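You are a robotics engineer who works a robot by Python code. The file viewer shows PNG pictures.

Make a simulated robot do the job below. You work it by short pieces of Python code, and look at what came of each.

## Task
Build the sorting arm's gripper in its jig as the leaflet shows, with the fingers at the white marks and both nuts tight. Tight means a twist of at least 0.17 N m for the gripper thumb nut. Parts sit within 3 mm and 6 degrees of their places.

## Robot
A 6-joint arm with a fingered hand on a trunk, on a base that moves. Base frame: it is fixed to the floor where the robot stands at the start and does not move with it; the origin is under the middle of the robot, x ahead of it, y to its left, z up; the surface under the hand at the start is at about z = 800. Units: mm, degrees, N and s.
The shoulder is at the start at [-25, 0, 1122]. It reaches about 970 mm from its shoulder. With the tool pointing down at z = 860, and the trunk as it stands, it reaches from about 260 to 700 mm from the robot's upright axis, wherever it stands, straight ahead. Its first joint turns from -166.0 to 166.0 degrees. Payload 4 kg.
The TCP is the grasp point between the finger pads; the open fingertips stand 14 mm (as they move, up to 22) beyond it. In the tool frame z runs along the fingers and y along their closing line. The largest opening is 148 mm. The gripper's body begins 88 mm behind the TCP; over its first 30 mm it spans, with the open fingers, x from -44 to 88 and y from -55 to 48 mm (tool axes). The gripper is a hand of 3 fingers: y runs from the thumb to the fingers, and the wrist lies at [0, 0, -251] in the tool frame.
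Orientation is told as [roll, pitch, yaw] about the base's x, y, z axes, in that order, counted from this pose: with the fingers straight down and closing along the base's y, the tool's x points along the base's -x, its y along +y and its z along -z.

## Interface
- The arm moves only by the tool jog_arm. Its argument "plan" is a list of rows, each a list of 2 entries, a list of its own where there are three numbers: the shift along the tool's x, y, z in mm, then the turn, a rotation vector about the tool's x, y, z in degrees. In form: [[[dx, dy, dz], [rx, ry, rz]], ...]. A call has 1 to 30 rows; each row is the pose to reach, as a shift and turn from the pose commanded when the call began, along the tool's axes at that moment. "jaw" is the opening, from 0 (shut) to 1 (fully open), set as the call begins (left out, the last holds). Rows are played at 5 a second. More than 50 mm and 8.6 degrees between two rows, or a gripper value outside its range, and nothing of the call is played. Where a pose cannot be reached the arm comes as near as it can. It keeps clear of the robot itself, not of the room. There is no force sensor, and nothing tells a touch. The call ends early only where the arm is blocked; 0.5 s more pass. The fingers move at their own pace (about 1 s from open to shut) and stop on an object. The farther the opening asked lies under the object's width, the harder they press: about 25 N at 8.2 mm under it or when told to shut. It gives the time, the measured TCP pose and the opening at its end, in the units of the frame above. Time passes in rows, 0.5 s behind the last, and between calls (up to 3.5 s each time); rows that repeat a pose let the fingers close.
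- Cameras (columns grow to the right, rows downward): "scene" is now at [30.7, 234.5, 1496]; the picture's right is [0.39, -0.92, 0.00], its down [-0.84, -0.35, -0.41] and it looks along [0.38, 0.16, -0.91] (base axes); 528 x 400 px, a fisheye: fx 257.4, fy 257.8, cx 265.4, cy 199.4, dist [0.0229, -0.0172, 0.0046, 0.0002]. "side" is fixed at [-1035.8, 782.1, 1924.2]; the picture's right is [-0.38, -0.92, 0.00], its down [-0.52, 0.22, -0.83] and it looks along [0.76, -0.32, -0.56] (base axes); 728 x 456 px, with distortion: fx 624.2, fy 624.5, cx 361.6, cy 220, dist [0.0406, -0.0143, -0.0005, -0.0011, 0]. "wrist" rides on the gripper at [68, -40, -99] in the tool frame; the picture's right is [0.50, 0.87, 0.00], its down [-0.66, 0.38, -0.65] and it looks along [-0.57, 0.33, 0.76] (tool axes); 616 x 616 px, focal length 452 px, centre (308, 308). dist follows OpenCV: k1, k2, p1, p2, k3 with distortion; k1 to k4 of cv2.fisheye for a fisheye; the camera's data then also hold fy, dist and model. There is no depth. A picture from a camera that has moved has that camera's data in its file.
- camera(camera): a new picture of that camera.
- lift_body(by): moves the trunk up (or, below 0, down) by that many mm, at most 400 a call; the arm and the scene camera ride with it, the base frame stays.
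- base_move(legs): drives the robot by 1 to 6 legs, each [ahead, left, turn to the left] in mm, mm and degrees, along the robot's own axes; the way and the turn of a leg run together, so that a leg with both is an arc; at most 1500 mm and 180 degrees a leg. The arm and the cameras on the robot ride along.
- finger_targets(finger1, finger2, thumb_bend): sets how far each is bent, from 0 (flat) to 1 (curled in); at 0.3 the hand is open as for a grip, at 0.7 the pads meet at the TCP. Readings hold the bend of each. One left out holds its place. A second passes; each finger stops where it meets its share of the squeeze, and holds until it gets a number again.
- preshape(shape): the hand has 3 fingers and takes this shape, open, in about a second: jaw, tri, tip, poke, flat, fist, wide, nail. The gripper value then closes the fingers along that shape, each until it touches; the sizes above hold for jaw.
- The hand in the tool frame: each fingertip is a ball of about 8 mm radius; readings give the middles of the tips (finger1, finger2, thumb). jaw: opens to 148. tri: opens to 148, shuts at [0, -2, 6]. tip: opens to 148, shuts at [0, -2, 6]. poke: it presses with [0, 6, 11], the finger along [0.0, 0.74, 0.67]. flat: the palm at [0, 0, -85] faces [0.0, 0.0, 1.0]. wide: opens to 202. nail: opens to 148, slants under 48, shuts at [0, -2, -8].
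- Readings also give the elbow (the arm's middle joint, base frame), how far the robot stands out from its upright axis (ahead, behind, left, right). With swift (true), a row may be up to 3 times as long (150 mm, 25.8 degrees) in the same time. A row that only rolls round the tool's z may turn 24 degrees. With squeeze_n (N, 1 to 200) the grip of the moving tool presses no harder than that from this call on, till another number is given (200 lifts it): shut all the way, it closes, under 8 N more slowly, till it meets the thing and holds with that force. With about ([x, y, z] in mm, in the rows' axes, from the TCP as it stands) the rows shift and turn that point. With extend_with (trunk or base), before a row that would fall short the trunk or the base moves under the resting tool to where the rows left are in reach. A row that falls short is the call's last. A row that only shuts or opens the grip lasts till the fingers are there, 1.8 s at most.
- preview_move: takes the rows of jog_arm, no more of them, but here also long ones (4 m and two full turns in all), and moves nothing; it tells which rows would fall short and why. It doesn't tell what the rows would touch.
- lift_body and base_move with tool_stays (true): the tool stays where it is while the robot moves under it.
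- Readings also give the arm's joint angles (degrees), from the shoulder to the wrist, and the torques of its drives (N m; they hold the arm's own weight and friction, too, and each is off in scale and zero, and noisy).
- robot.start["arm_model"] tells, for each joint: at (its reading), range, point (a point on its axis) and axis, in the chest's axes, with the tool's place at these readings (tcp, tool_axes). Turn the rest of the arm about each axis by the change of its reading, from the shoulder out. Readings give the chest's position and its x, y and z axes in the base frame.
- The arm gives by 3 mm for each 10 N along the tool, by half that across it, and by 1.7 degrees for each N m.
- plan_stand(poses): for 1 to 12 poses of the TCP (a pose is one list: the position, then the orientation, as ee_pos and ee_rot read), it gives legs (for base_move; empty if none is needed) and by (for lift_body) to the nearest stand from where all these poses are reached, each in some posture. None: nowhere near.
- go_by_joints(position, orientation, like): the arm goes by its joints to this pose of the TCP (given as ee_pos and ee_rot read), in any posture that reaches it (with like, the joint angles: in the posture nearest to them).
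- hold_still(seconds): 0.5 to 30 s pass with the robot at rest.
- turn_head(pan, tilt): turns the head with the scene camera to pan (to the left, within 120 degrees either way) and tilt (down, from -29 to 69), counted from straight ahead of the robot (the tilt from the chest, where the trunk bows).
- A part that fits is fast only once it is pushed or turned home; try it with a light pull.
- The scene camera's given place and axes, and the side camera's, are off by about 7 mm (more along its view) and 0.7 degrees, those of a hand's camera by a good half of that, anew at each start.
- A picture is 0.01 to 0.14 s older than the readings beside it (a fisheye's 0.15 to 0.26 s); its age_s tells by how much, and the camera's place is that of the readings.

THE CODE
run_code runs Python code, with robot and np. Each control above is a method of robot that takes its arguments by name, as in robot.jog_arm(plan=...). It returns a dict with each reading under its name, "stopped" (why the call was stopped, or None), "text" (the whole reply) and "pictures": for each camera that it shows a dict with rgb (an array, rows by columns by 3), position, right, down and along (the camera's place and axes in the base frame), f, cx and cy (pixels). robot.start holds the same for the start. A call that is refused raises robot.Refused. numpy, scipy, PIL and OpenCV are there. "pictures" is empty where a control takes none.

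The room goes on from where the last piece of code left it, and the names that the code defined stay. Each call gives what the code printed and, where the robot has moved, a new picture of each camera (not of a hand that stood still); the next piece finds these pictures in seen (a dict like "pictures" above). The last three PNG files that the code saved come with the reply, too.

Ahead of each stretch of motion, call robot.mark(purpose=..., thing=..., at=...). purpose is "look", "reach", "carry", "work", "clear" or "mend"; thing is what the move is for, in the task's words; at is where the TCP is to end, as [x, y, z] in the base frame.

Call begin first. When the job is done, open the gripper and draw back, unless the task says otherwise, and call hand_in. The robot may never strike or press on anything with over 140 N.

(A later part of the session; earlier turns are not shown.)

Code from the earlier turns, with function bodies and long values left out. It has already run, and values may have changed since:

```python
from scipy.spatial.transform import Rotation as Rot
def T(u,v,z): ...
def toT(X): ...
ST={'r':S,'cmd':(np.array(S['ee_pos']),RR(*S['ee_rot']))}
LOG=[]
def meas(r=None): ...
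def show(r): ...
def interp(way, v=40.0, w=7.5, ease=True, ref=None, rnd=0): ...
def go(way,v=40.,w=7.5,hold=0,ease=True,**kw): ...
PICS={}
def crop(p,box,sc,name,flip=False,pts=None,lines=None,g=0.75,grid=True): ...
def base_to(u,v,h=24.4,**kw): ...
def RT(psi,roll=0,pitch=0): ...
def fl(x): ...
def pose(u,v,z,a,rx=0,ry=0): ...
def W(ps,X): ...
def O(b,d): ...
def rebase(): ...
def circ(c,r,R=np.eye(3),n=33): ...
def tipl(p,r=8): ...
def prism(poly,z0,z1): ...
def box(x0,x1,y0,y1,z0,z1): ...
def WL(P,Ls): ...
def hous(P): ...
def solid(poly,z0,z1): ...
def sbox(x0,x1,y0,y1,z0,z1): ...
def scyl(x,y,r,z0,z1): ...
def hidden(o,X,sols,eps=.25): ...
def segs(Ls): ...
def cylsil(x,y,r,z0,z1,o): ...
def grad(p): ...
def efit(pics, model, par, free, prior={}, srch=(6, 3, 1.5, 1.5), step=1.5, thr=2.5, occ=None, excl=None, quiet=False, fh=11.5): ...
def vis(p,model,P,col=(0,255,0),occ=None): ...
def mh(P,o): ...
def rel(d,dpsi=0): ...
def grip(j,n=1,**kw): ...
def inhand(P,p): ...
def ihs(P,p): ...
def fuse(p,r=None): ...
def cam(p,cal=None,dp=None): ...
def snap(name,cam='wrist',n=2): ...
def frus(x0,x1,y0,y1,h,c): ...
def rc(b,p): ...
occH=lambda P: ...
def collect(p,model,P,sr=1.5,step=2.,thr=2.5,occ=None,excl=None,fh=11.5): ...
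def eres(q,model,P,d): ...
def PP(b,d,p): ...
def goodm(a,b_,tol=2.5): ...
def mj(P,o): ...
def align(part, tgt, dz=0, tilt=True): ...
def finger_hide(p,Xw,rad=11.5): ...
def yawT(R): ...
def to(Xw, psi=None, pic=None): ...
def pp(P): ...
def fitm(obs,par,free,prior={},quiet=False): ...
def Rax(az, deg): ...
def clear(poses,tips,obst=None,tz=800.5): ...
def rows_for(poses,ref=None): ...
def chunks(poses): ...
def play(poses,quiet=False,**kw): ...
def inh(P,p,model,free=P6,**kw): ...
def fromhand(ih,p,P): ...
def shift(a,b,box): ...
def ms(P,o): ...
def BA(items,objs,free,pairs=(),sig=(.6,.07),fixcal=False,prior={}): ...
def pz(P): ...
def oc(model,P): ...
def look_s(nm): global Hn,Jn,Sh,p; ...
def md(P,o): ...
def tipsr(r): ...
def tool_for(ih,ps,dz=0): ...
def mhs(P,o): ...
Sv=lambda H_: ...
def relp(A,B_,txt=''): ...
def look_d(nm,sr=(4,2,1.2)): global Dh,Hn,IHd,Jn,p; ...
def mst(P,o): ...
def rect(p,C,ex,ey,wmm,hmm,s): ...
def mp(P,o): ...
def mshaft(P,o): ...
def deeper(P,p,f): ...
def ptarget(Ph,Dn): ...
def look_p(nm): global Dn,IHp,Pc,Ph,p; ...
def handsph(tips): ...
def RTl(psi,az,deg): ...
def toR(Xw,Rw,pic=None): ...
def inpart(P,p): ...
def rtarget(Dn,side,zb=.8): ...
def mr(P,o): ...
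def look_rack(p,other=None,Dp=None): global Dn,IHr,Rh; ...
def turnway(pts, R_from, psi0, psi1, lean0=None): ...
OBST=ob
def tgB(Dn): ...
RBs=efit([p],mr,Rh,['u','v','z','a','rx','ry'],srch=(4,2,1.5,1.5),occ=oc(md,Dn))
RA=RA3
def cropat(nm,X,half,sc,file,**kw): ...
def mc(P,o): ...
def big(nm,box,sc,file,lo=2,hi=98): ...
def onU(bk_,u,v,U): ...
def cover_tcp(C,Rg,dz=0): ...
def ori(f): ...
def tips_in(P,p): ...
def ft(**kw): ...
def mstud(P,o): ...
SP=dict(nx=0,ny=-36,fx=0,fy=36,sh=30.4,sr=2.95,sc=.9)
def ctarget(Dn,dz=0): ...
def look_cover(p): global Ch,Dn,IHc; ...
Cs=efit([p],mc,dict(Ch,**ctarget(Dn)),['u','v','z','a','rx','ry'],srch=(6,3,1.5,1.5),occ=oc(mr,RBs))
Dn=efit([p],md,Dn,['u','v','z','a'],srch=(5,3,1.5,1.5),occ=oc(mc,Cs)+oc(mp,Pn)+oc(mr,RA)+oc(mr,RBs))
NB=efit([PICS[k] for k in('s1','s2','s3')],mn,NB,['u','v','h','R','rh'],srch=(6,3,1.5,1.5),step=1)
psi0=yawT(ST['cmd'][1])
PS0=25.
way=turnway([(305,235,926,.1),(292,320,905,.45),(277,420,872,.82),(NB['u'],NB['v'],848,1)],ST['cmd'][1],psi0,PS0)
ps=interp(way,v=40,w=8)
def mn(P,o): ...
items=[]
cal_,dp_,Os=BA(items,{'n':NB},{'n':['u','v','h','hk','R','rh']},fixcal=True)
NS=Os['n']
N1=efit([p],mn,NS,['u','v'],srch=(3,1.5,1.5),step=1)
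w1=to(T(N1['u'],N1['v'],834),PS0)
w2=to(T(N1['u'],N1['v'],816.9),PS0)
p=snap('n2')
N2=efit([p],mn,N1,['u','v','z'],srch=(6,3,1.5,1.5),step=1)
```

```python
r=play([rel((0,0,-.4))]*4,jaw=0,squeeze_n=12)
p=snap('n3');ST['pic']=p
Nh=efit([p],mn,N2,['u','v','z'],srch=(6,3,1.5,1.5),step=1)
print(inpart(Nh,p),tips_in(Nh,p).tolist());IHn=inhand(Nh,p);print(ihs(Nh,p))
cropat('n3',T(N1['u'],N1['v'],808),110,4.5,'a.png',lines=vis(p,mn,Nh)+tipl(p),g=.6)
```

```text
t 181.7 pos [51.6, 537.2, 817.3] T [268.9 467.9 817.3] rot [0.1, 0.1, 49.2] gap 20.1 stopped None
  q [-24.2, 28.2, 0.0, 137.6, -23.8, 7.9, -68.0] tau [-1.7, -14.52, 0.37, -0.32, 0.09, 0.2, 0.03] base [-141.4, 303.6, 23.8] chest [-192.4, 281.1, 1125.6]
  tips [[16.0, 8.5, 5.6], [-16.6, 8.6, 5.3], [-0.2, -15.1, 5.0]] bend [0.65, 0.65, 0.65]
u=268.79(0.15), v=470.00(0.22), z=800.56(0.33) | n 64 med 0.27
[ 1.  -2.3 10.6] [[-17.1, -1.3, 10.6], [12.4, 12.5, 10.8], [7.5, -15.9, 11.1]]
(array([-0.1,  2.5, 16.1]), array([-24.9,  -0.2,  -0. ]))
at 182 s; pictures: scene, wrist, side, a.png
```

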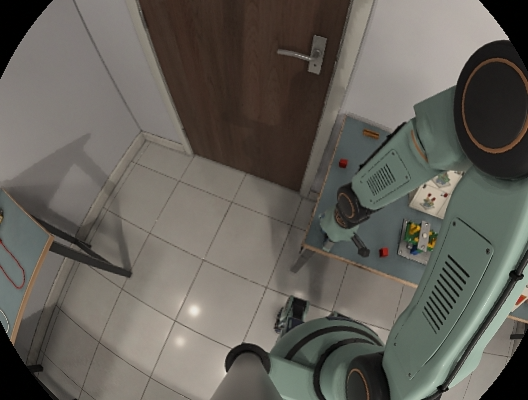

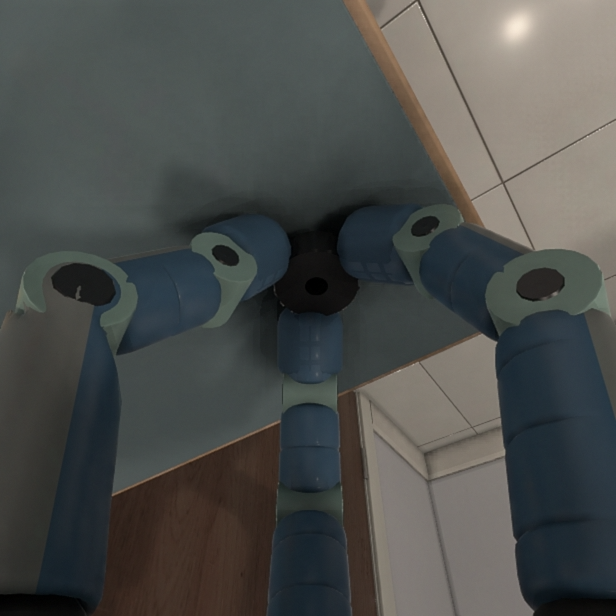

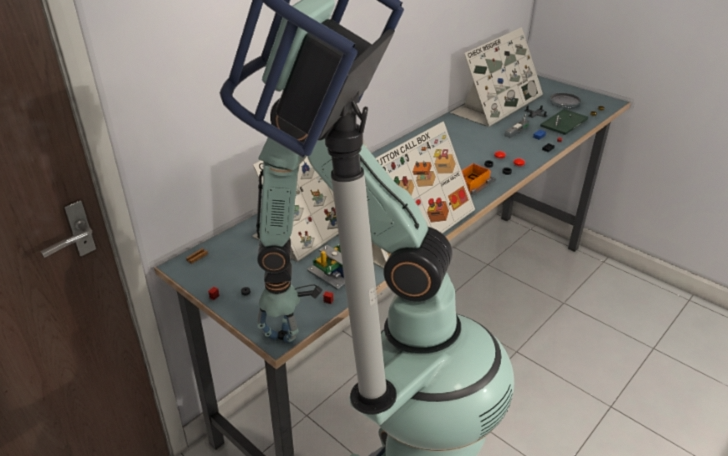

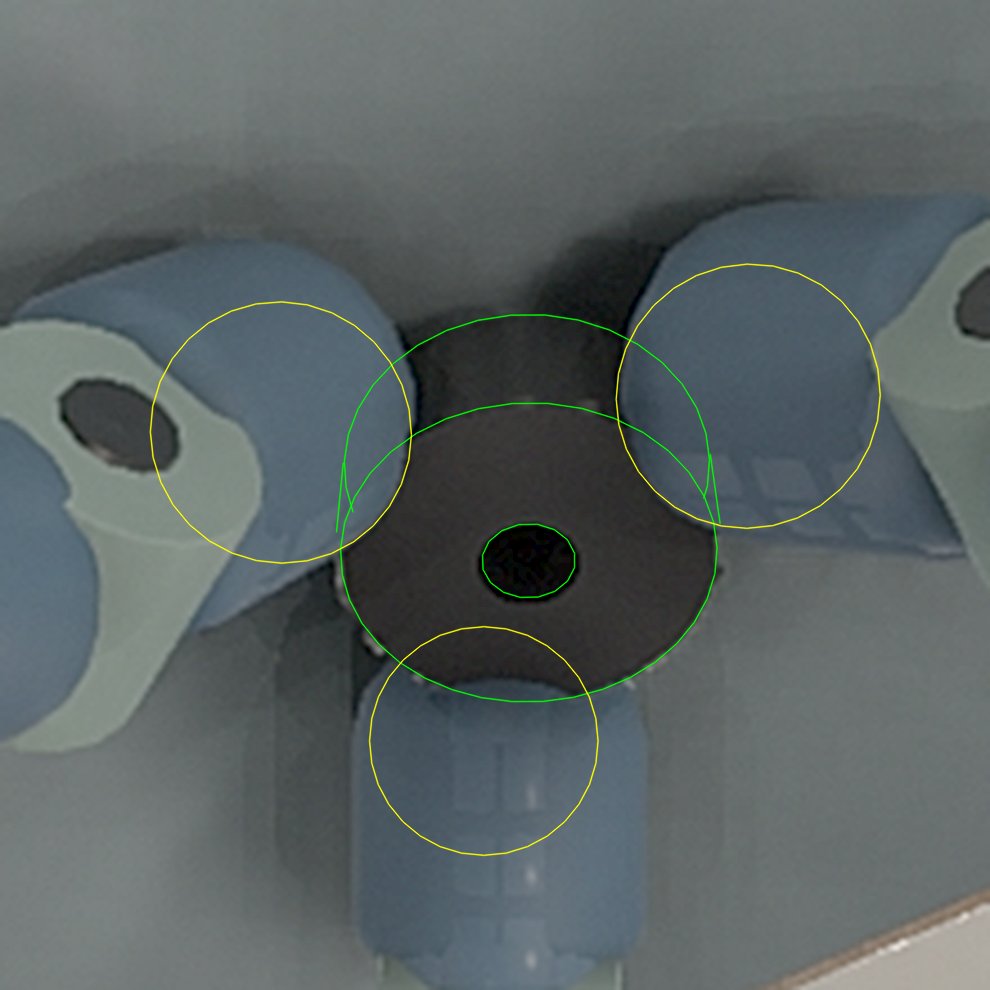

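```python
def studpos(C,side):   # side -1 near, +1 far; tip of the stud, from the seated cover's pose
    return W(pp(dict(C,rx=0,ry=0)),(36*side,0,13.4))[0]
Cs=dict(Cs,u=354.6,v=203.7,z=858.6,a=-0.15,rx=0,ry=0)
Xs=studpos(Cs,-1);print(toT(Xs))
R_=ST['cmd'][1];pe=Xs+[0,0,24]-R_@IHn[0];te=toT(pe);print(te)
e=toT(ST['cmd'][0])
way=[(T(e[0],e[1],832),R_,10),(T(e[0]+6,e[1]-30,868),R_,28),(T(292,330,912),R_,38),(T(306,240,920),R_,36),(T(te[0]-2,te[1]+4,te[2]+2),R_,22),(T(te[0]-1,te[1],te[2]),R_,10)]
ps=interp(way);print(len(ps))
OBST.pop('nutB',None);HELD=np.array([[0,2.5,9,13]])
clear(ps[2:],tipsr(18))
robot.mark(purpose='carry',thing='gripper thumb nut',at=(pe-[0,0,24]).tolist())
r=play(ps)
p=snap('n4');ST['pic']=p
Nh=efit([p],mn,fromhand(IHn,p,Nh),['u','v','z'],srch=(4,2,1.5,1.5),step=1)
IHn=inhand(Nh,p);print(ihs(Nh,p))
C_=efit([p],mc,Cs,['u','v','z','a'],srch=(8,4,2,1.5),occ=oc(mr,RBs)+oc(mr,RA)+oc(mn,Nh))
D_=efit([p],md,Dn,['u','v','z','a'],srch=(6,3,1.5,1.5),occ=oc(mc,C_)+oc(mr,RA)+oc(mr,RBs)+oc(mn,Nh))
crop(cam(p),(120,0,520,360),2.8,'a.png',lines=vis(p,mn,Nh)+vis(p,mc,C_,(0,255,255),occ=oc(mn,Nh))+vis(p,mstud,dict(D_,**SP),(255,0,255),occ=oc(mc,C_)+oc(mn,Nh)))
crop(cam(p),(220,120,400,330),5.5,'b.png',g=.6)
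```

```text
[318.6 203.8 872. ]
[319.5 201.5 912.1]
13
{'table': (24.9, 0), 'studN': (19.1, 10), 'postA': (19.3, 10), 'postB': (20.4, 9), 'leafC': (41.4, 10)}
t 184.8 pos [205.7, 313.7, 912.1] T [316.9 200.7 912.1] rot [0.2, 0.0, 49.2] gap 20.2 stopped None
  q [21.2, 15.5, 0.0, 130.0, 6.3, 27.4, -142.2] tau [-0.36, -13.72, 0.25, -2.14, 0.01, 0.12, 0.05] base [-141.4, 303.6, 23.8] chest [-192.5, 281.2, 1125.7]
  tips [[16.0, 8.5, 5.6], [-15.6, 8.4, 4.8], [-0.2, -15.1, 5.0]] bend [0.65, 0.65, 0.65]
u=315.71(0.13), v=202.55(0.19), z=895.90(0.28) | n 66 med 0.30
(array([ 0. ,  2.5, 15.8]), array([-24.9,  -0.2,  -0. ]))
u=355.75(0.29), v=204.01(0.37), z=856.34(1.07), a=-0.76(0.18) | n 116 med 0.27
u=354.83(0.06), v=203.27(0.03), z=841.71(0.11), a=-90.60(0.04) | n 310 med 0.26
at 185 s; pictures: scene, wrist, side, a.png, b.png
```

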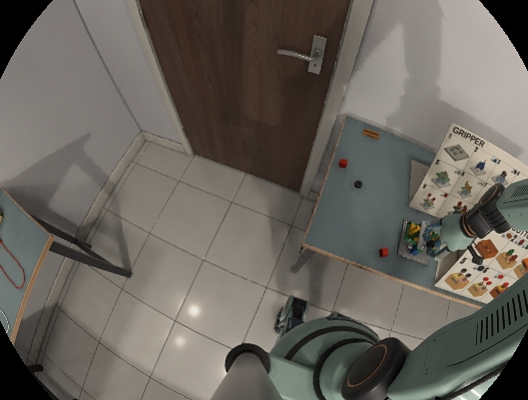

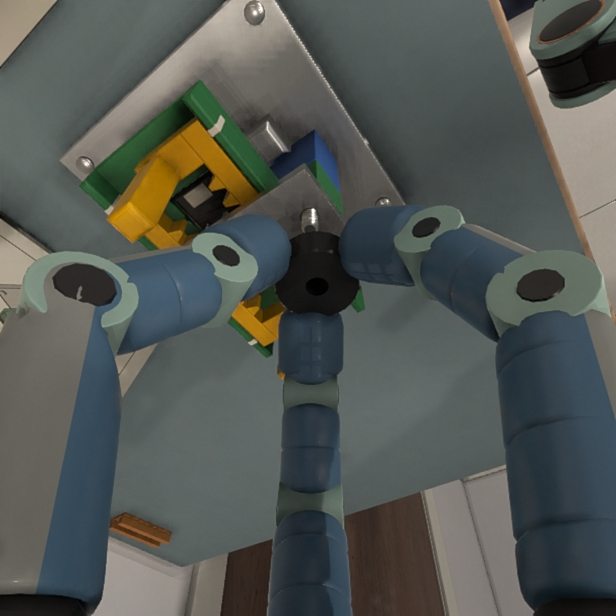

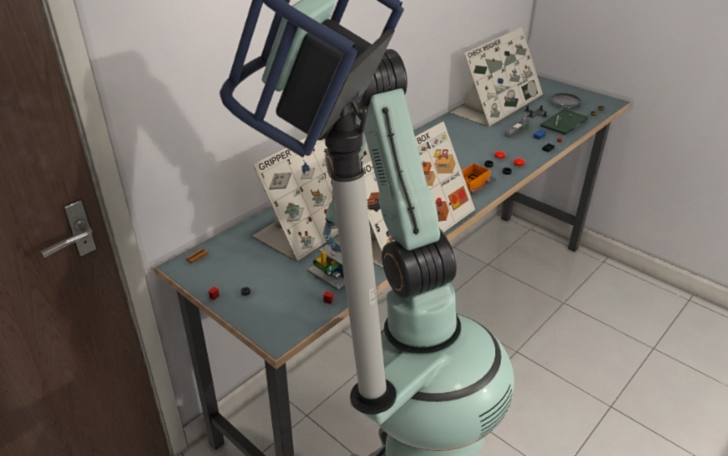

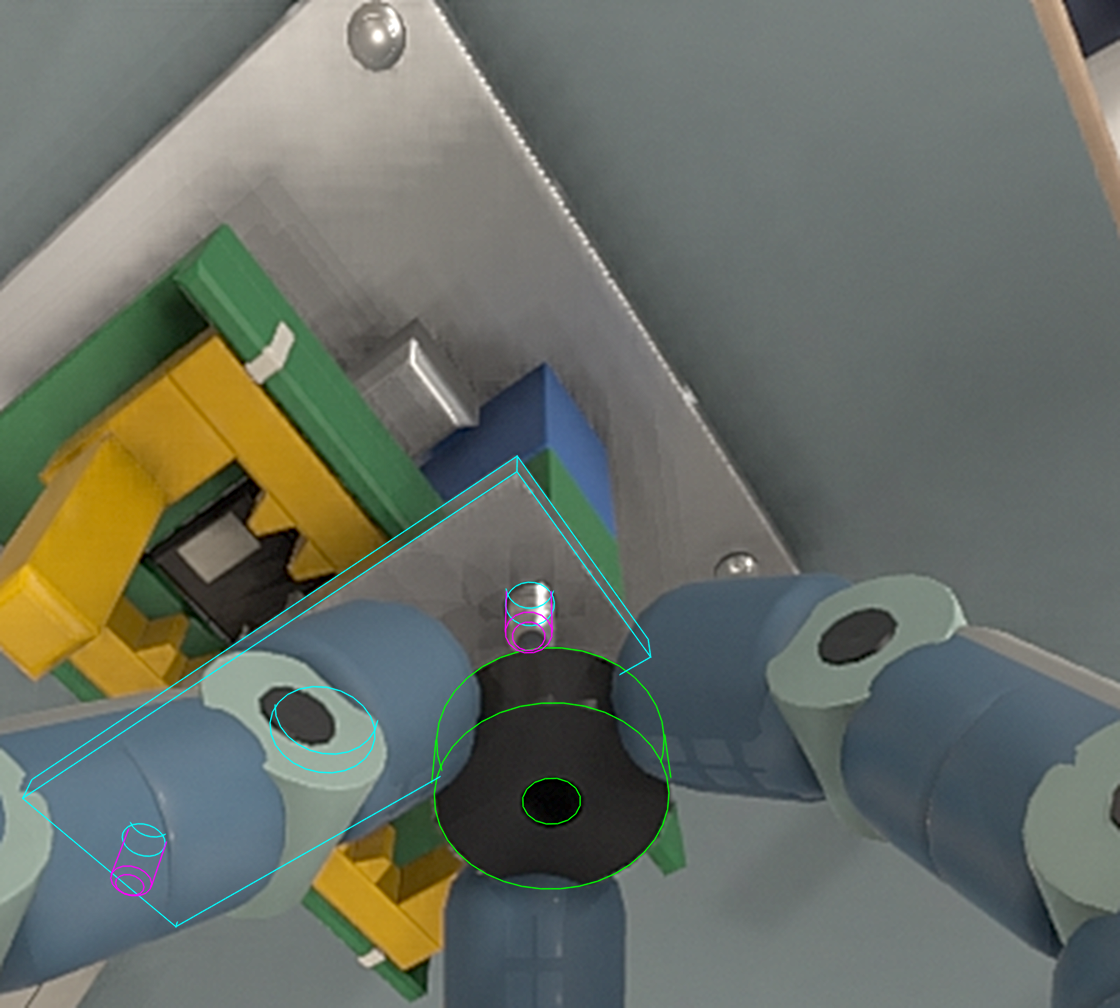

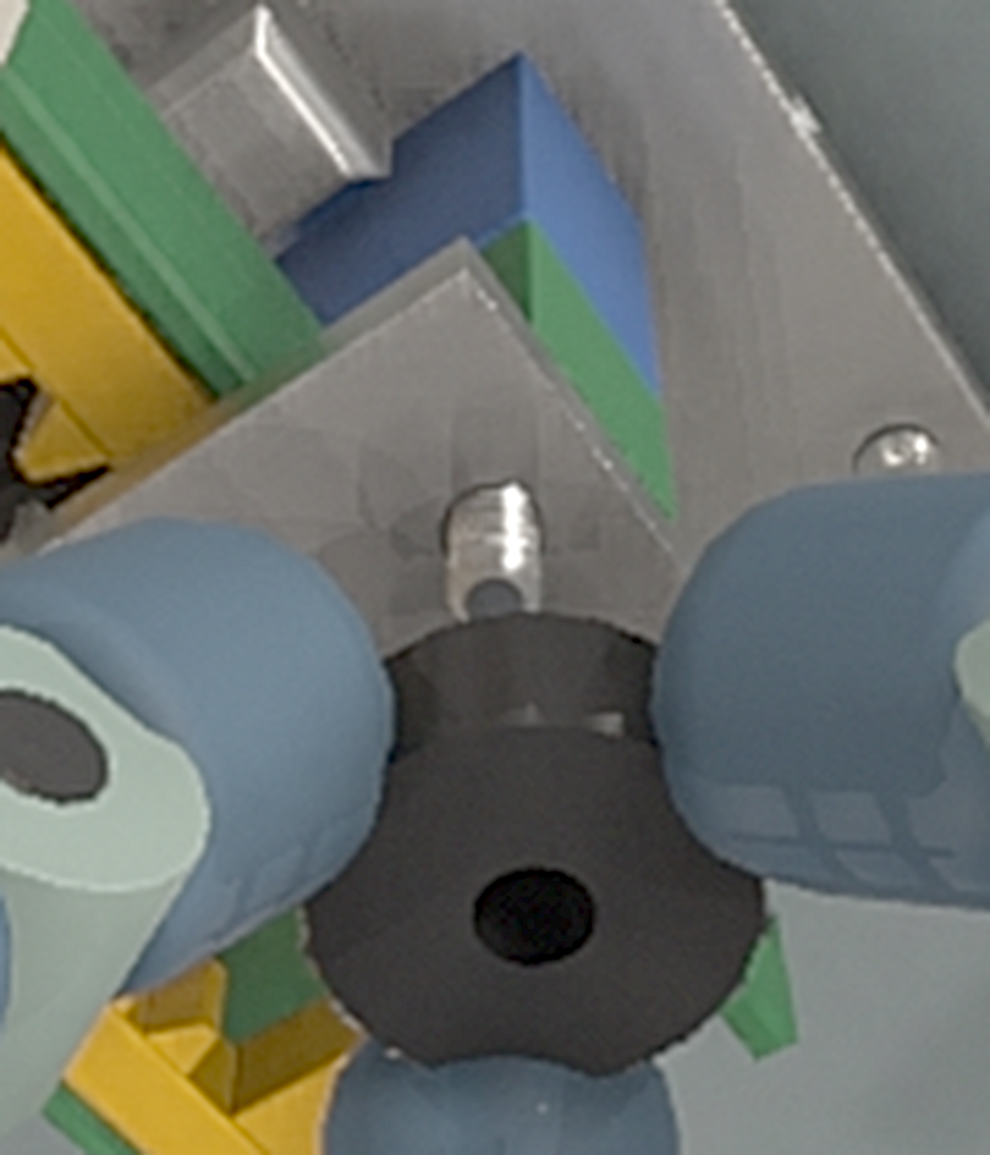

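```python
Nt=efit([p],mn,Nh,['u','v','z','rx','ry'],srch=(2,1.5,1.5),step=.7,fh=10.5)
Dn=D_
def stud(Dn,side):
    t=toT(W(pp(Dn),(SP['nx'],SP['ny'],SP['sh']) if side<0 else (SP['fx'],SP['fy'],SP['sh']))[0]);return dict(u=t[0],v=t[1],z=t[2],a=0,rx=0,ry=0)
def look_nut(p,side,held=True,pic=True):
    global Nh,IHn,Dn
    P0=fromhand(IHn,p,Nh) if held else Nh
    Nh=efit([p],mn,dict(P0,rx=0,ry=0,a=0),['u','v','z'],srch=(5,2.5,1.5,1.5),step=.7,fh=10.5)
    IHn=inhand(Nh,p)
    Dn=efit([p],md,Dn,['u','v','z','a'],srch=(5,3,1.5,1.5),occ=oc(mc,Cs)+oc(mr,RA)+oc(mr,RBs)+oc(mn,Nh)+NOCC)
    s=stud(Dn,side);print('in hand',np.round(IHn[0],2).tolist(),'nut from stud tip',np.round([Nh[k]-s[k] for k in 'uvz'],2).tolist(),'tips z',tips_in(Nh,p)[:,2].tolist())
    if pic: crop(cam(p),(100,20,520,400),2.6,'a.png',lines=vis(p,mn,Nh)+vis(p,md,Dn,(0,255,255),occ=oc(mc,Cs)+oc(mr,RA)+oc(mr,RBs)+oc(mn,Nh)),g=.65)
    return np.array([Nh[k]-s[k] for k in 'uvz'])
NOCC=[]
d=look_nut(p,-1,pic=False)
# tool exactly upright for the screwing
e,R_=p['ee'];zt=R_[:,2];print('tool tilt',np.degrees(toT(zt)[:2]))
w1=rel((-d[0],-d[1],10-d[2]));w2=rel((-d[0],-d[1],2.2-d[2]))
go([w1,w2],v=8)
p=snap('n5');ST['pic']=p
d=look_nut(p,-1)
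```

```text
u=315.56(0.17), v=202.32(0.22), z=896.09(0.27), rx=-0.74(0.54), ry=0.18(0.65) | n 80 med 0.19
u=315.67(0.11), v=202.53(0.15), z=895.92(0.24) | n 78 med 0.25
u=354.82(0.06), v=203.27(0.03), z=841.70(0.11), a=-90.59(0.04) | n 291 med 0.25
in hand [0.05, 2.55, 15.83] nut from stud tip [-3.24, -0.51, 23.82] tips z [10.2, 11.1, 10.8]
tool tilt [0.  0.1]
t 185.9 pos [209.6, 317.2, 891.5] T [321.9 202.3 891.5] rot [0.1, 0.0, 49.4] gap 20.5 stopped None
  q [20.6, 18.8, 0.0, 129.6, 6.7, 24.5, -142.2] tau [-0.05, -14.43, 0.36, -1.68, 0.09, 0.15, 0.05] base [-141.4, 303.6, 23.8] chest [-192.4, 281.1, 1125.6]
  tips [[15.7, 9.9, 4.6], [-15.6, 10.0, 5.7], [-0.2, -15.1, 5.0]] bend [0.65, 0.65, 0.65]
u=320.11(0.12), v=204.35(0.17), z=875.49(0.26) | n 82 med 0.32
u=355.03(0.05), v=203.72(0.03), z=841.70(0.09), a=-90.49(0.03) | n 311 med 0.26
in hand [-0.15, 2.9, 15.75] nut from stud tip [0.98, 0.92, 3.39] tips z [11.2, 10.1, 10.7]
at 186 s; pictures: scene, wrist, side, a.png
```

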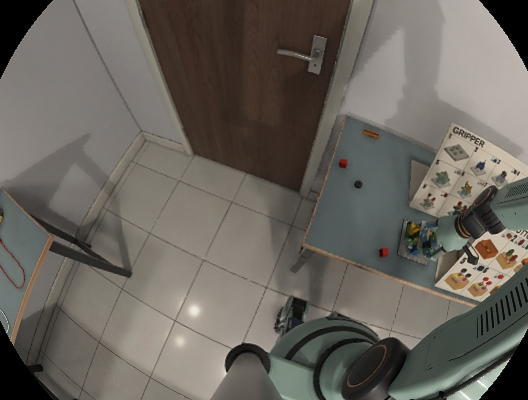

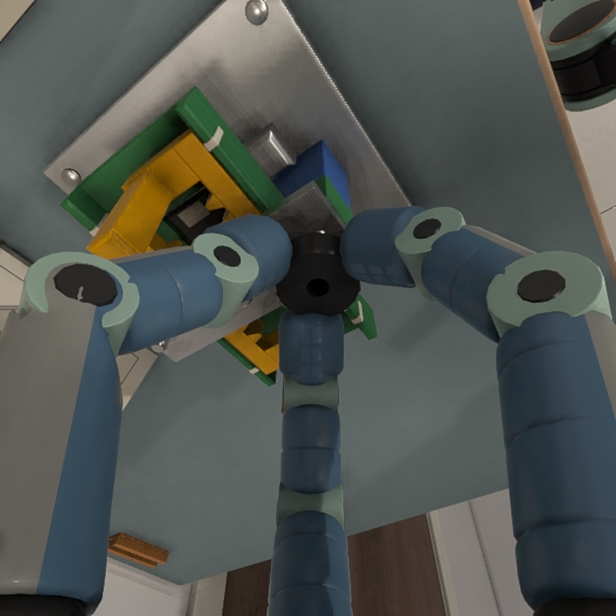

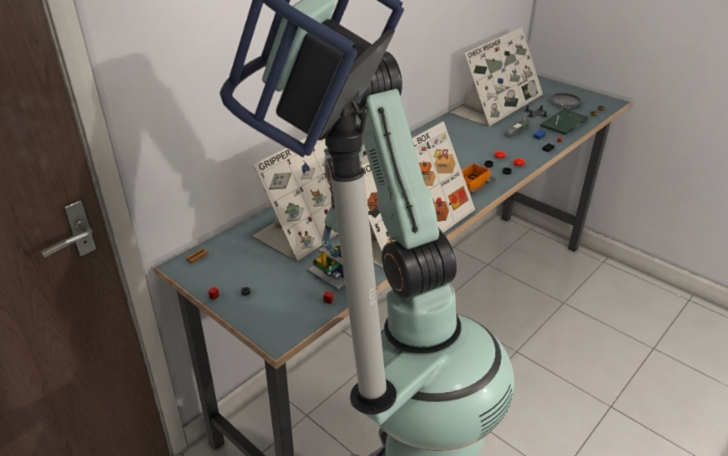

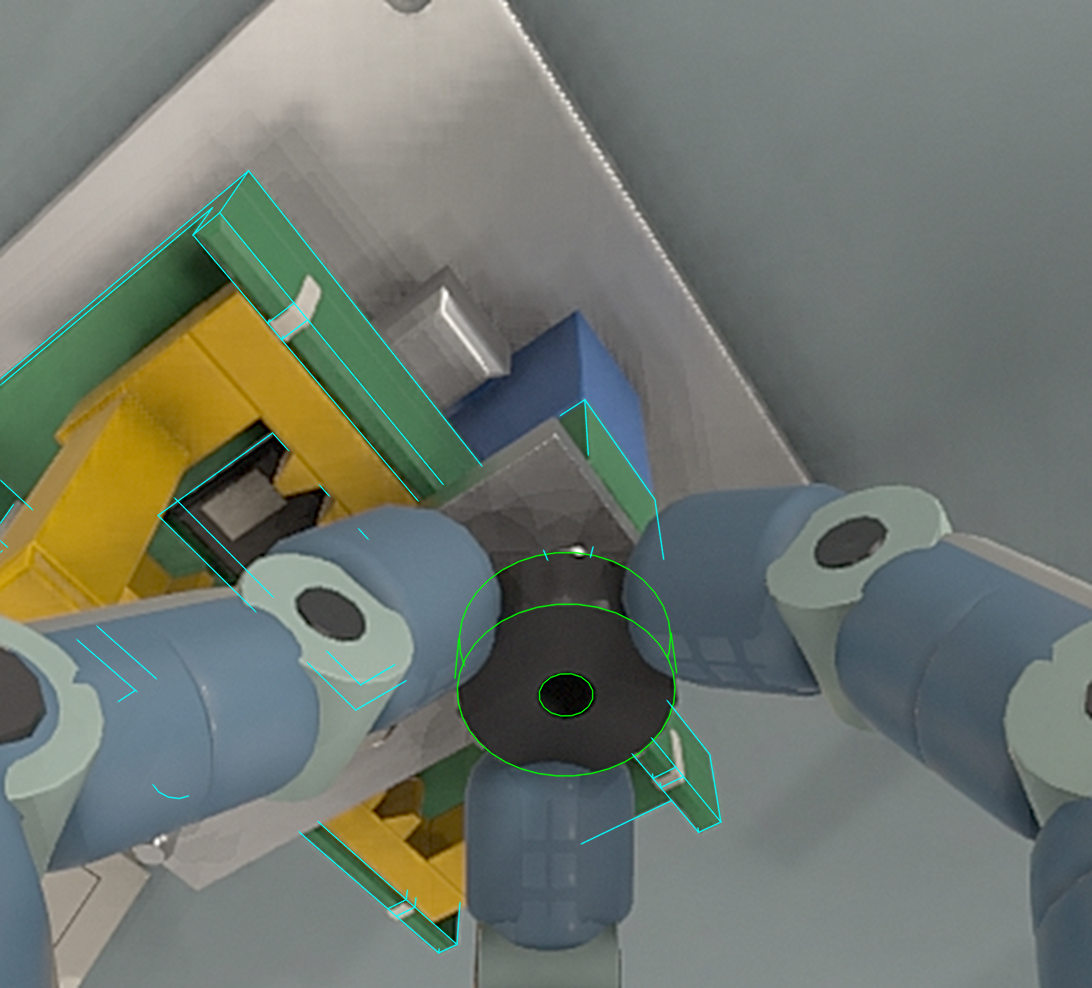

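```python
w1=rel((-d[0],-d[1],-1.5));w2=rel((-d[0],-d[1],-d[2]-2.2))
go([w1,w2],v=2.2,ease=False)
p=snap('n6');ST['pic']=p
d=look_nut(p,-1)
```

```text
t 186.8 pos [208.6, 315.3, 884.1] T [320.2 201.  884.1] rot [0.1, 0.0, 49.4] gap 20.5 stopped None
  q [20.6, 19.8, 0.0, 129.8, 7.1, 23.3, -142.6] tau [0.07, -14.55, 0.34, -1.73, 0.11, 0.15, 0.03] base [-141.4, 303.6, 23.8] chest [-192.4, 281.1, 1125.6]
  tips [[15.7, 9.9, 4.6], [-15.6, 10.0, 5.7], [-0.2, -15.1, 5.0]] bend [0.65, 0.65, 0.65]
u=319.16(0.12), v=203.52(0.17), z=868.17(0.26) | n 79 med 0.26
u=355.00(0.05), v=203.24(0.02), z=841.19(0.08), a=-90.49(0.03) | n 301 med 0.26
in hand [-0.09, 2.88, 15.69] nut from stud tip [0.07, 0.58, -3.42] tips z [11.1, 10.0, 10.7]
at 187 s; pictures: scene, wrist, side, a.png
```

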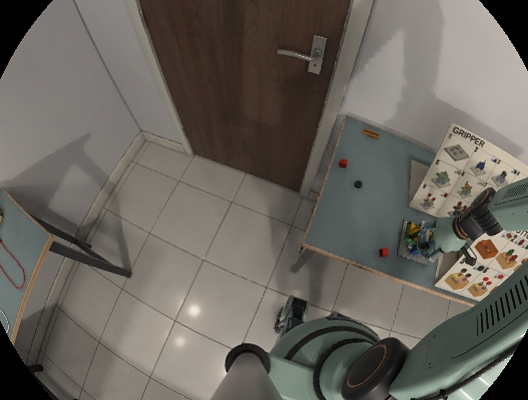

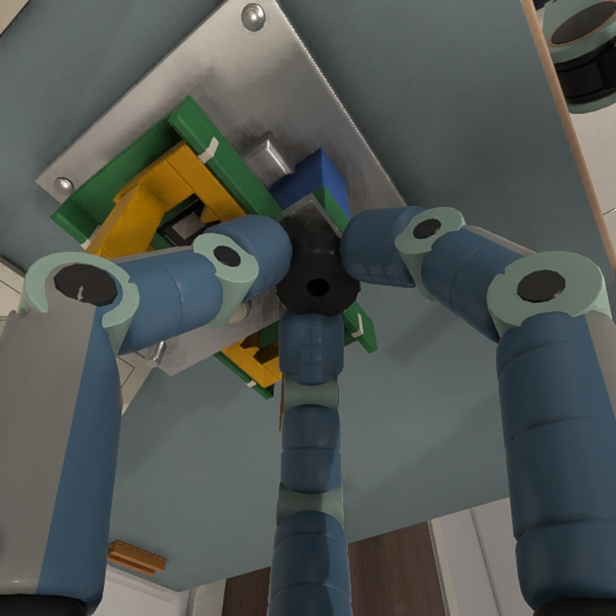

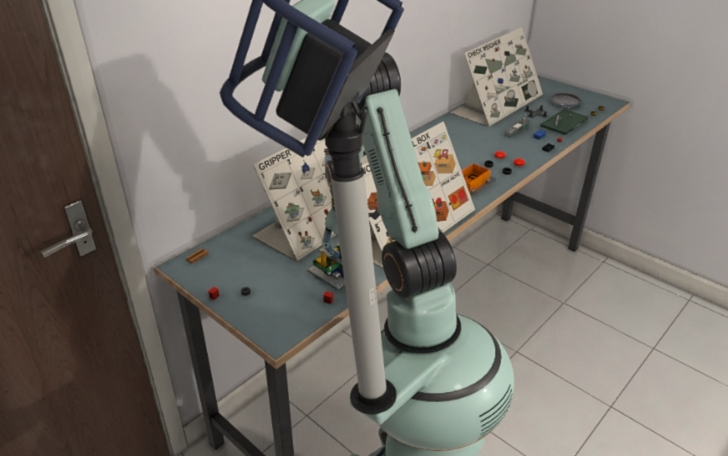

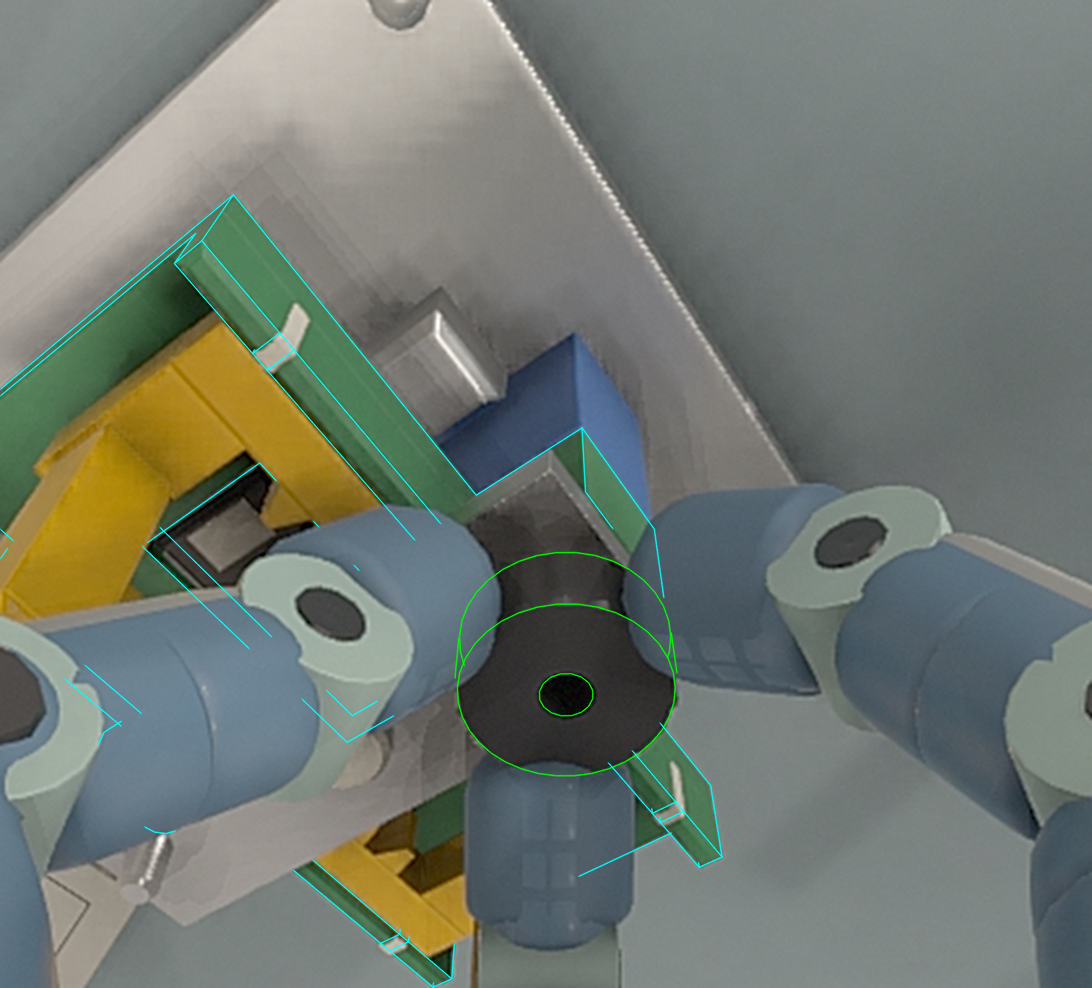

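```python
go([rel((0,-.3,-2.0))],v=2,ease=False)
p=snap('n7');ST['pic']=p
d=look_nut(p,-1)
print(shift(PICS['n6'],p,(300,270,336,305)))
```

```text
t 187.7 pos [208.4, 314.9, 882.7] T [319.9 200.7 882.7] rot [0.1, 0.0, 49.4] gap 19.3 stopped None
  q [20.7, 20.0, 0.0, 129.7, 7.2, 23.2, -142.8] tau [-0.39, -14.41, 0.27, -1.96, -0.01, -0.02, 0.08] base [-141.5, 303.6, 23.8] chest [-192.6, 281.2, 1125.7]
  tips [[15.7, 9.9, 4.6], [-14.8, 10.1, 5.1], [-0.2, -14.0, 6.4]] bend [0.65, 0.65, 0.66]
u=318.79(0.14), v=202.92(0.19), z=867.38(0.29) | n 76 med 0.30
u=354.72(0.04), v=202.88(0.02), z=841.62(0.08), a=-90.02(0.03) | n 303 med 0.22
in hand [0.1, 3.02, 15.58] nut from stud tip [-0.02, 0.63, -4.64] tips z [11.0, 10.5, 9.2]
(0.59, -0.1, 0.984)
at 188 s; pictures: scene, wrist, side, a.png
```

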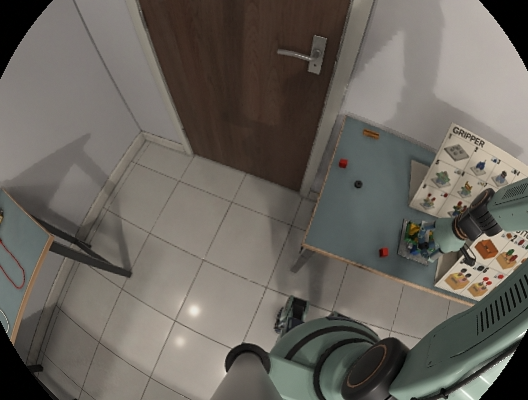

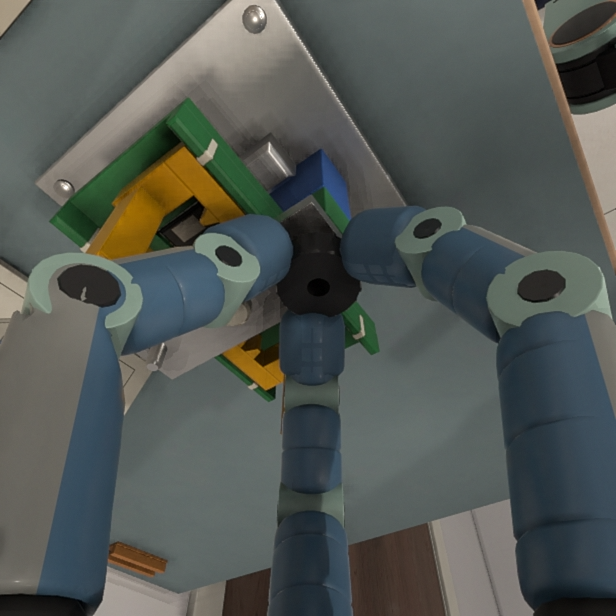

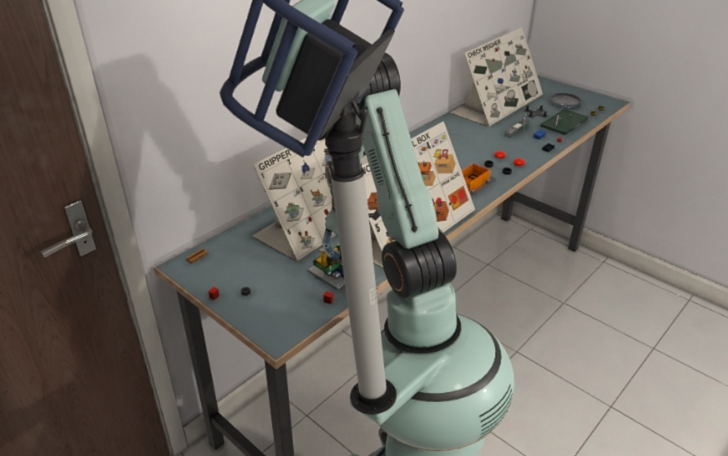

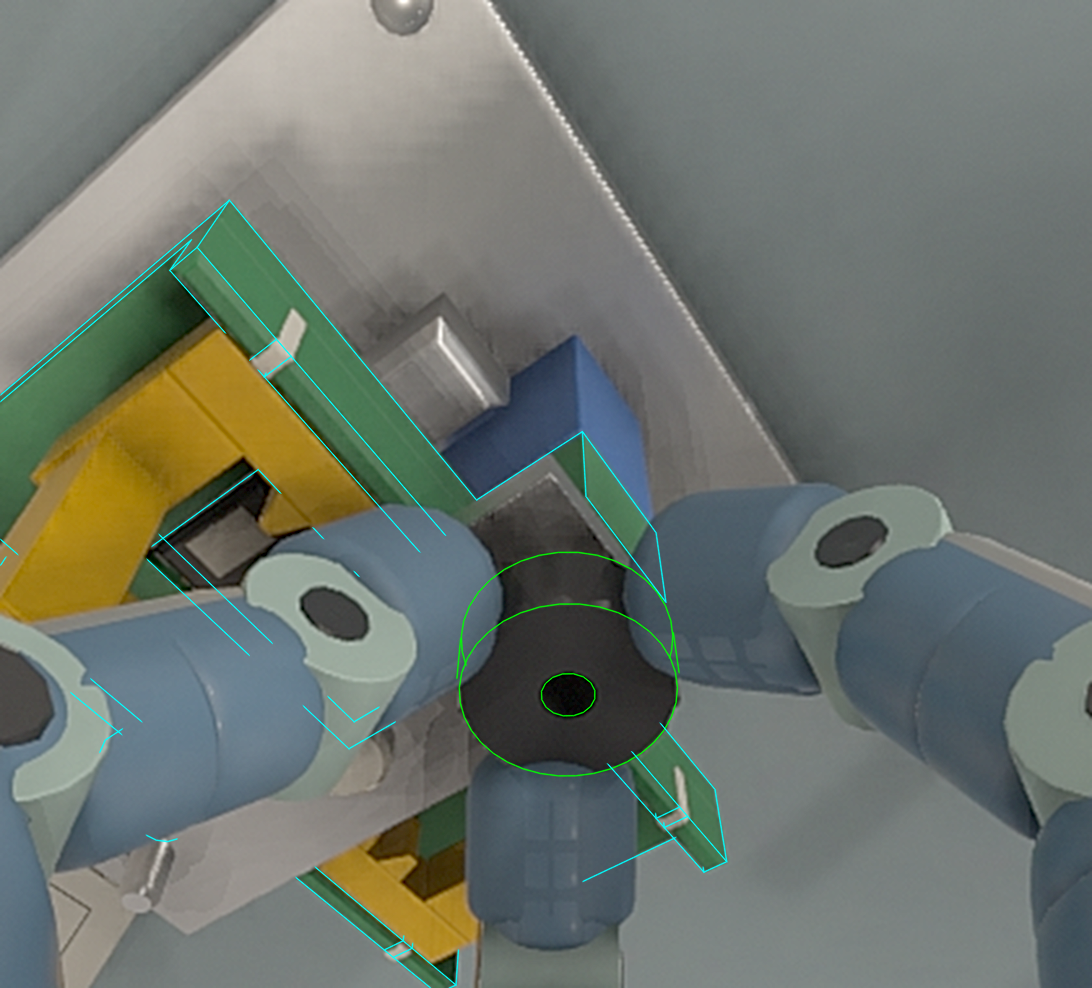

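```python
def stroke(deg,dz,ab,step=22.,ease=True,pre=0,dxy=(0,0),tail=0,prof=None,**kw):
    # roll by deg (clockwise from above > 0) about the tool-frame point ab, feeding dz (down > 0); dxy: table shift
    p0,Ra=ST['cmd'];ab=np.array([ab[0],ab[1],0.]);L=abs(deg)/step
    n=int(np.ceil(L+1)) if ease else int(np.ceil(L));st=np.ones(n)
    if ease: st[0]=st[-1]=.5
    fs=np.r_[np.zeros(pre),np.cumsum(st)/st.sum(),np.ones(tail)]
    sh=Ra.T@T(dxy[0],dxy[1],0);rows=[]
    for f in fs:
        z=dz*f if prof is None else prof(f)
        rows.append([fl(sh*min(1,f*4)+[0,0,z]),[0,0,float(deg*f)]])
    try: r=robot.jog_arm(plan=rows,about=fl(ab),**kw)
    except robot.Refused as ex:
        print('refused:',ex);r=robot.jog_arm(plan=rows,about=fl(ab),swift=True,**kw)
    ST['r']=r;LOG.append(r)
    if r['stopped']: print('STOP',r['text']);ST['cmd']=meas(r)
    else:
        Rz=Rot.from_euler('z',deg,degrees=True).as_matrix();ST['cmd']=(p0+Ra@(ab+np.array(rows[-1][0])-Rz@ab),Ra@Rz)
    show(r);return r
robot.mark(purpose='work',thing='gripper thumb nut',at=(meas()[0]-[0,0,3]).tolist())
r=stroke(288,1.2,(0.1,3.0),dxy=(0,.3))
p=snap('n8');ST['pic']=p
d=look_nut(p,-1)
```

```text
t 191.2 pos [208.4, 318.6, 882.9] T [321.4 204.1 882.9] rot [-0.3, -0.1, 121.0] gap 19.3 stopped None
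  q [20.2, 20.1, 0.0, 129.9, 7.6, 22.7, 145.5] tau [-0.2, -13.04, 0.26, -1.51, 0.05, 0.26, 0.09] base [-141.4, 303.6, 23.8] chest [-192.5, 281.2, 1125.7]
  tips [[15.7, 9.9, 4.6], [-14.8, 10.1, 5.1], [-0.2, -14.0, 6.4]] bend [0.65, 0.65, 0.66]
u=318.45(0.16), v=203.62(0.17), z=867.27(0.30) | n 81 med 0.30
u=354.30(0.02), v=203.53(0.03), z=842.09(0.12), a=-90.30(0.04) | n 158 med 0.21
in hand [0.36, 3.16, 14.83] nut from stud tip [0.06, 0.49, -5.22] tips z [10.2, 9.7, 8.5]
at 191 s; pictures: scene, wrist, side, a.png
```

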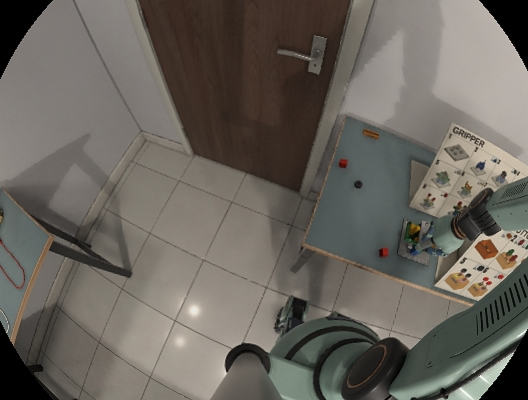

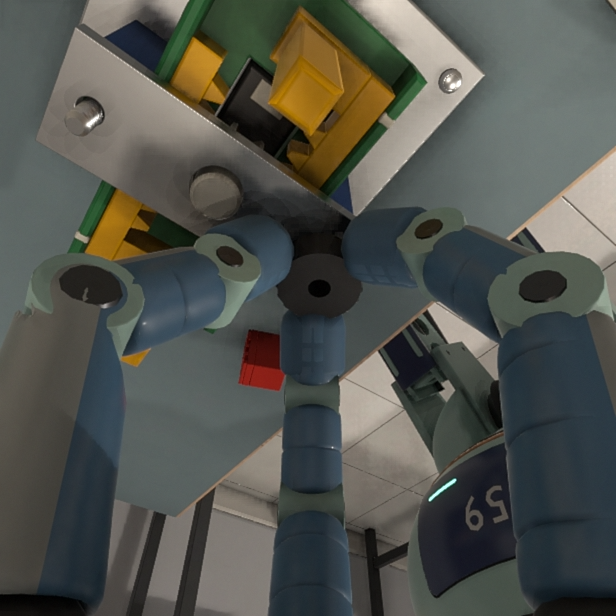

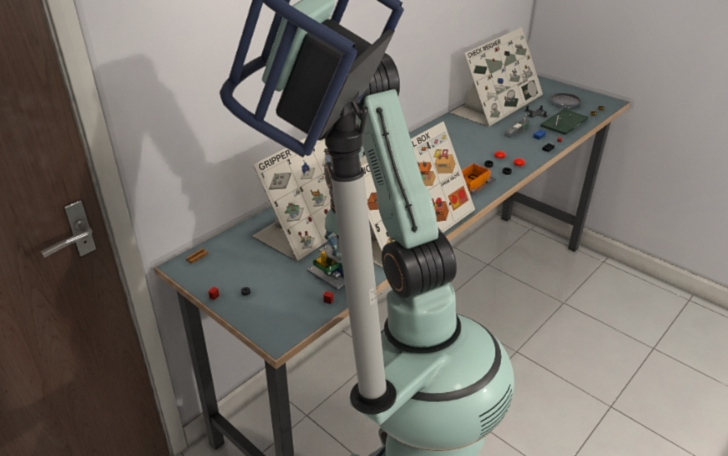

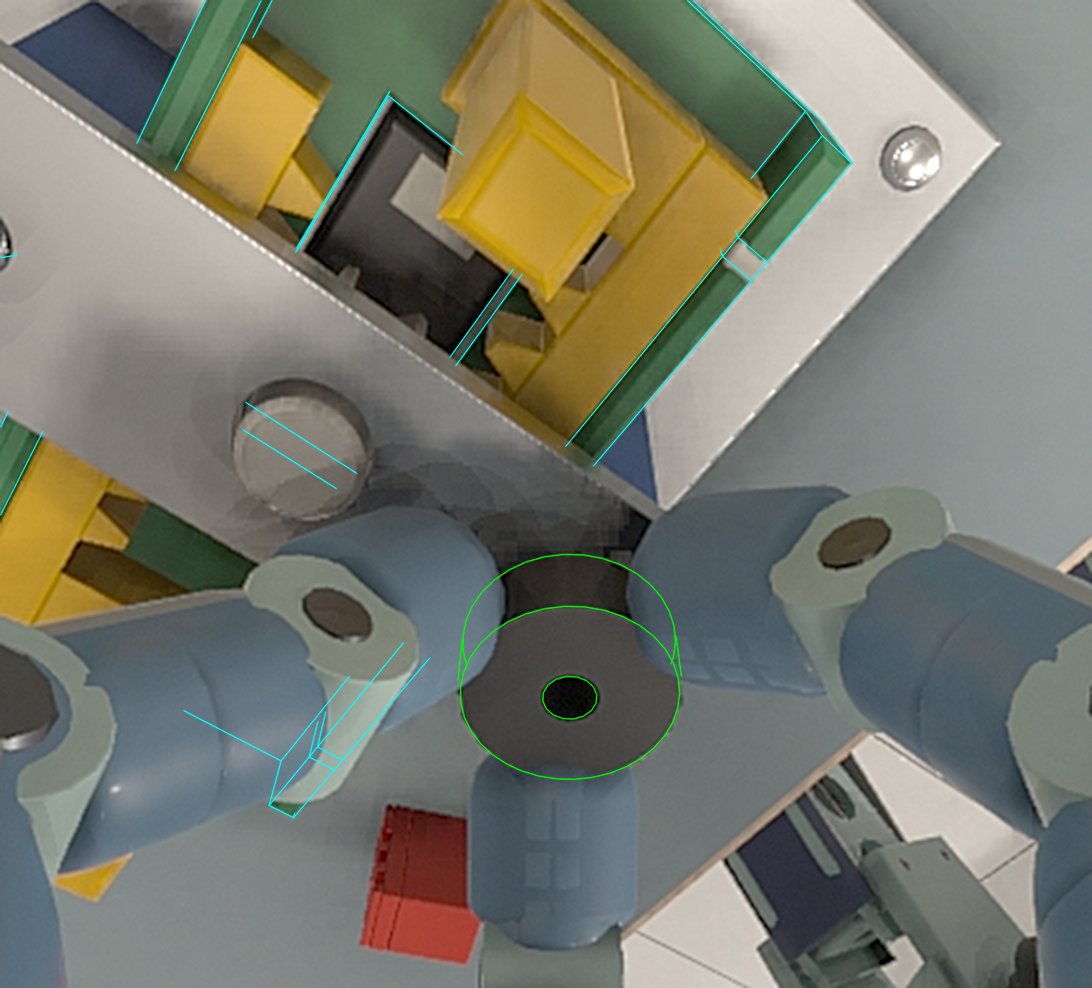

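```python
def rows_call(rows,ab=(0,0),**kw):
    p0,Ra=ST['cmd'];ab=np.array([ab[0],ab[1],0.])
    r=robot.jog_arm(plan=[[fl(a),fl(b)] for a,b in rows],about=fl(ab),**kw);ST['r']=r;LOG.append(r)
    if r['stopped']: print('STOP',r['text']);ST['cmd']=meas(r)
    else:
        Rz=Rot.from_rotvec(rows[-1][1],degrees=True).as_matrix();ST['cmd']=(p0+Ra@(ab+np.array(rows[-1][0])-Rz@ab),Ra@Rz)
    show(r);return r
def eased(deg,step=23.):
    n=int(np.ceil(abs(deg)/step+1));st=np.ones(n);st[0]=st[-1]=.5;return np.cumsum(st)/st.sum()
def wind_back(deg,cxy,dz,jaw=.215):
    # open, centre the hand on the nut (cxy: tool axes), rise a little, roll back, come down to dz (down > 0)
    fs=eased(deg);n=len(fs);rows=[(np.array([cxy[0]*.5,cxy[1]*.5,-1.]),np.zeros(3)),(np.array([cxy[0],cxy[1],-3.]),np.zeros(3))]
    for i,f in enumerate(fs):
        z=-3. if i<n-2 else (-3+dz)/2 if i==n-2 else dz
        rows.append((np.array([cxy[0],cxy[1],z]),np.array([0,0,-deg*f])))
    return rows_call(rows,jaw=jaw)
r=wind_back(298,IHn[0][:2],-1.6)
p=snap('n9');ST['pic']=p
d=look_nut(p,-1,held=False)
```

```text
t 194.8 pos [205.5, 316.9, 882.3] T [318.1 203.7 882.3] rot [0.2, -0.2, 59.3] gap 33.2 stopped None
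  q [20.7, 19.7, 0.0, 130.2, 8.1, 23.1, -153.6] tau [0.6, -14.12, 0.46, -1.56, 0.02, 0.21, 0.06] base [-141.4, 303.6, 23.8] chest [-192.5, 281.1, 1125.6]
  tips [[21.6, 11.6, 5.1], [-20.6, 11.7, 5.8], [0.2, -23.7, 6.6]] bend [0.62, 0.61, 0.61]
u=318.16(0.06), v=203.03(0.12), z=866.01(0.19) | n 159 med 0.27
u=354.10(0.04), v=202.85(0.02), z=841.14(0.09), a=-90.00(0.03) | n 293 med 0.24
in hand [0.22, 0.33, 17.37] nut from stud tip [-0.04, 0.78, -5.54] tips z [12.2, 11.7, 10.6]
at 195 s; pictures: scene, wrist, side, a.png
```

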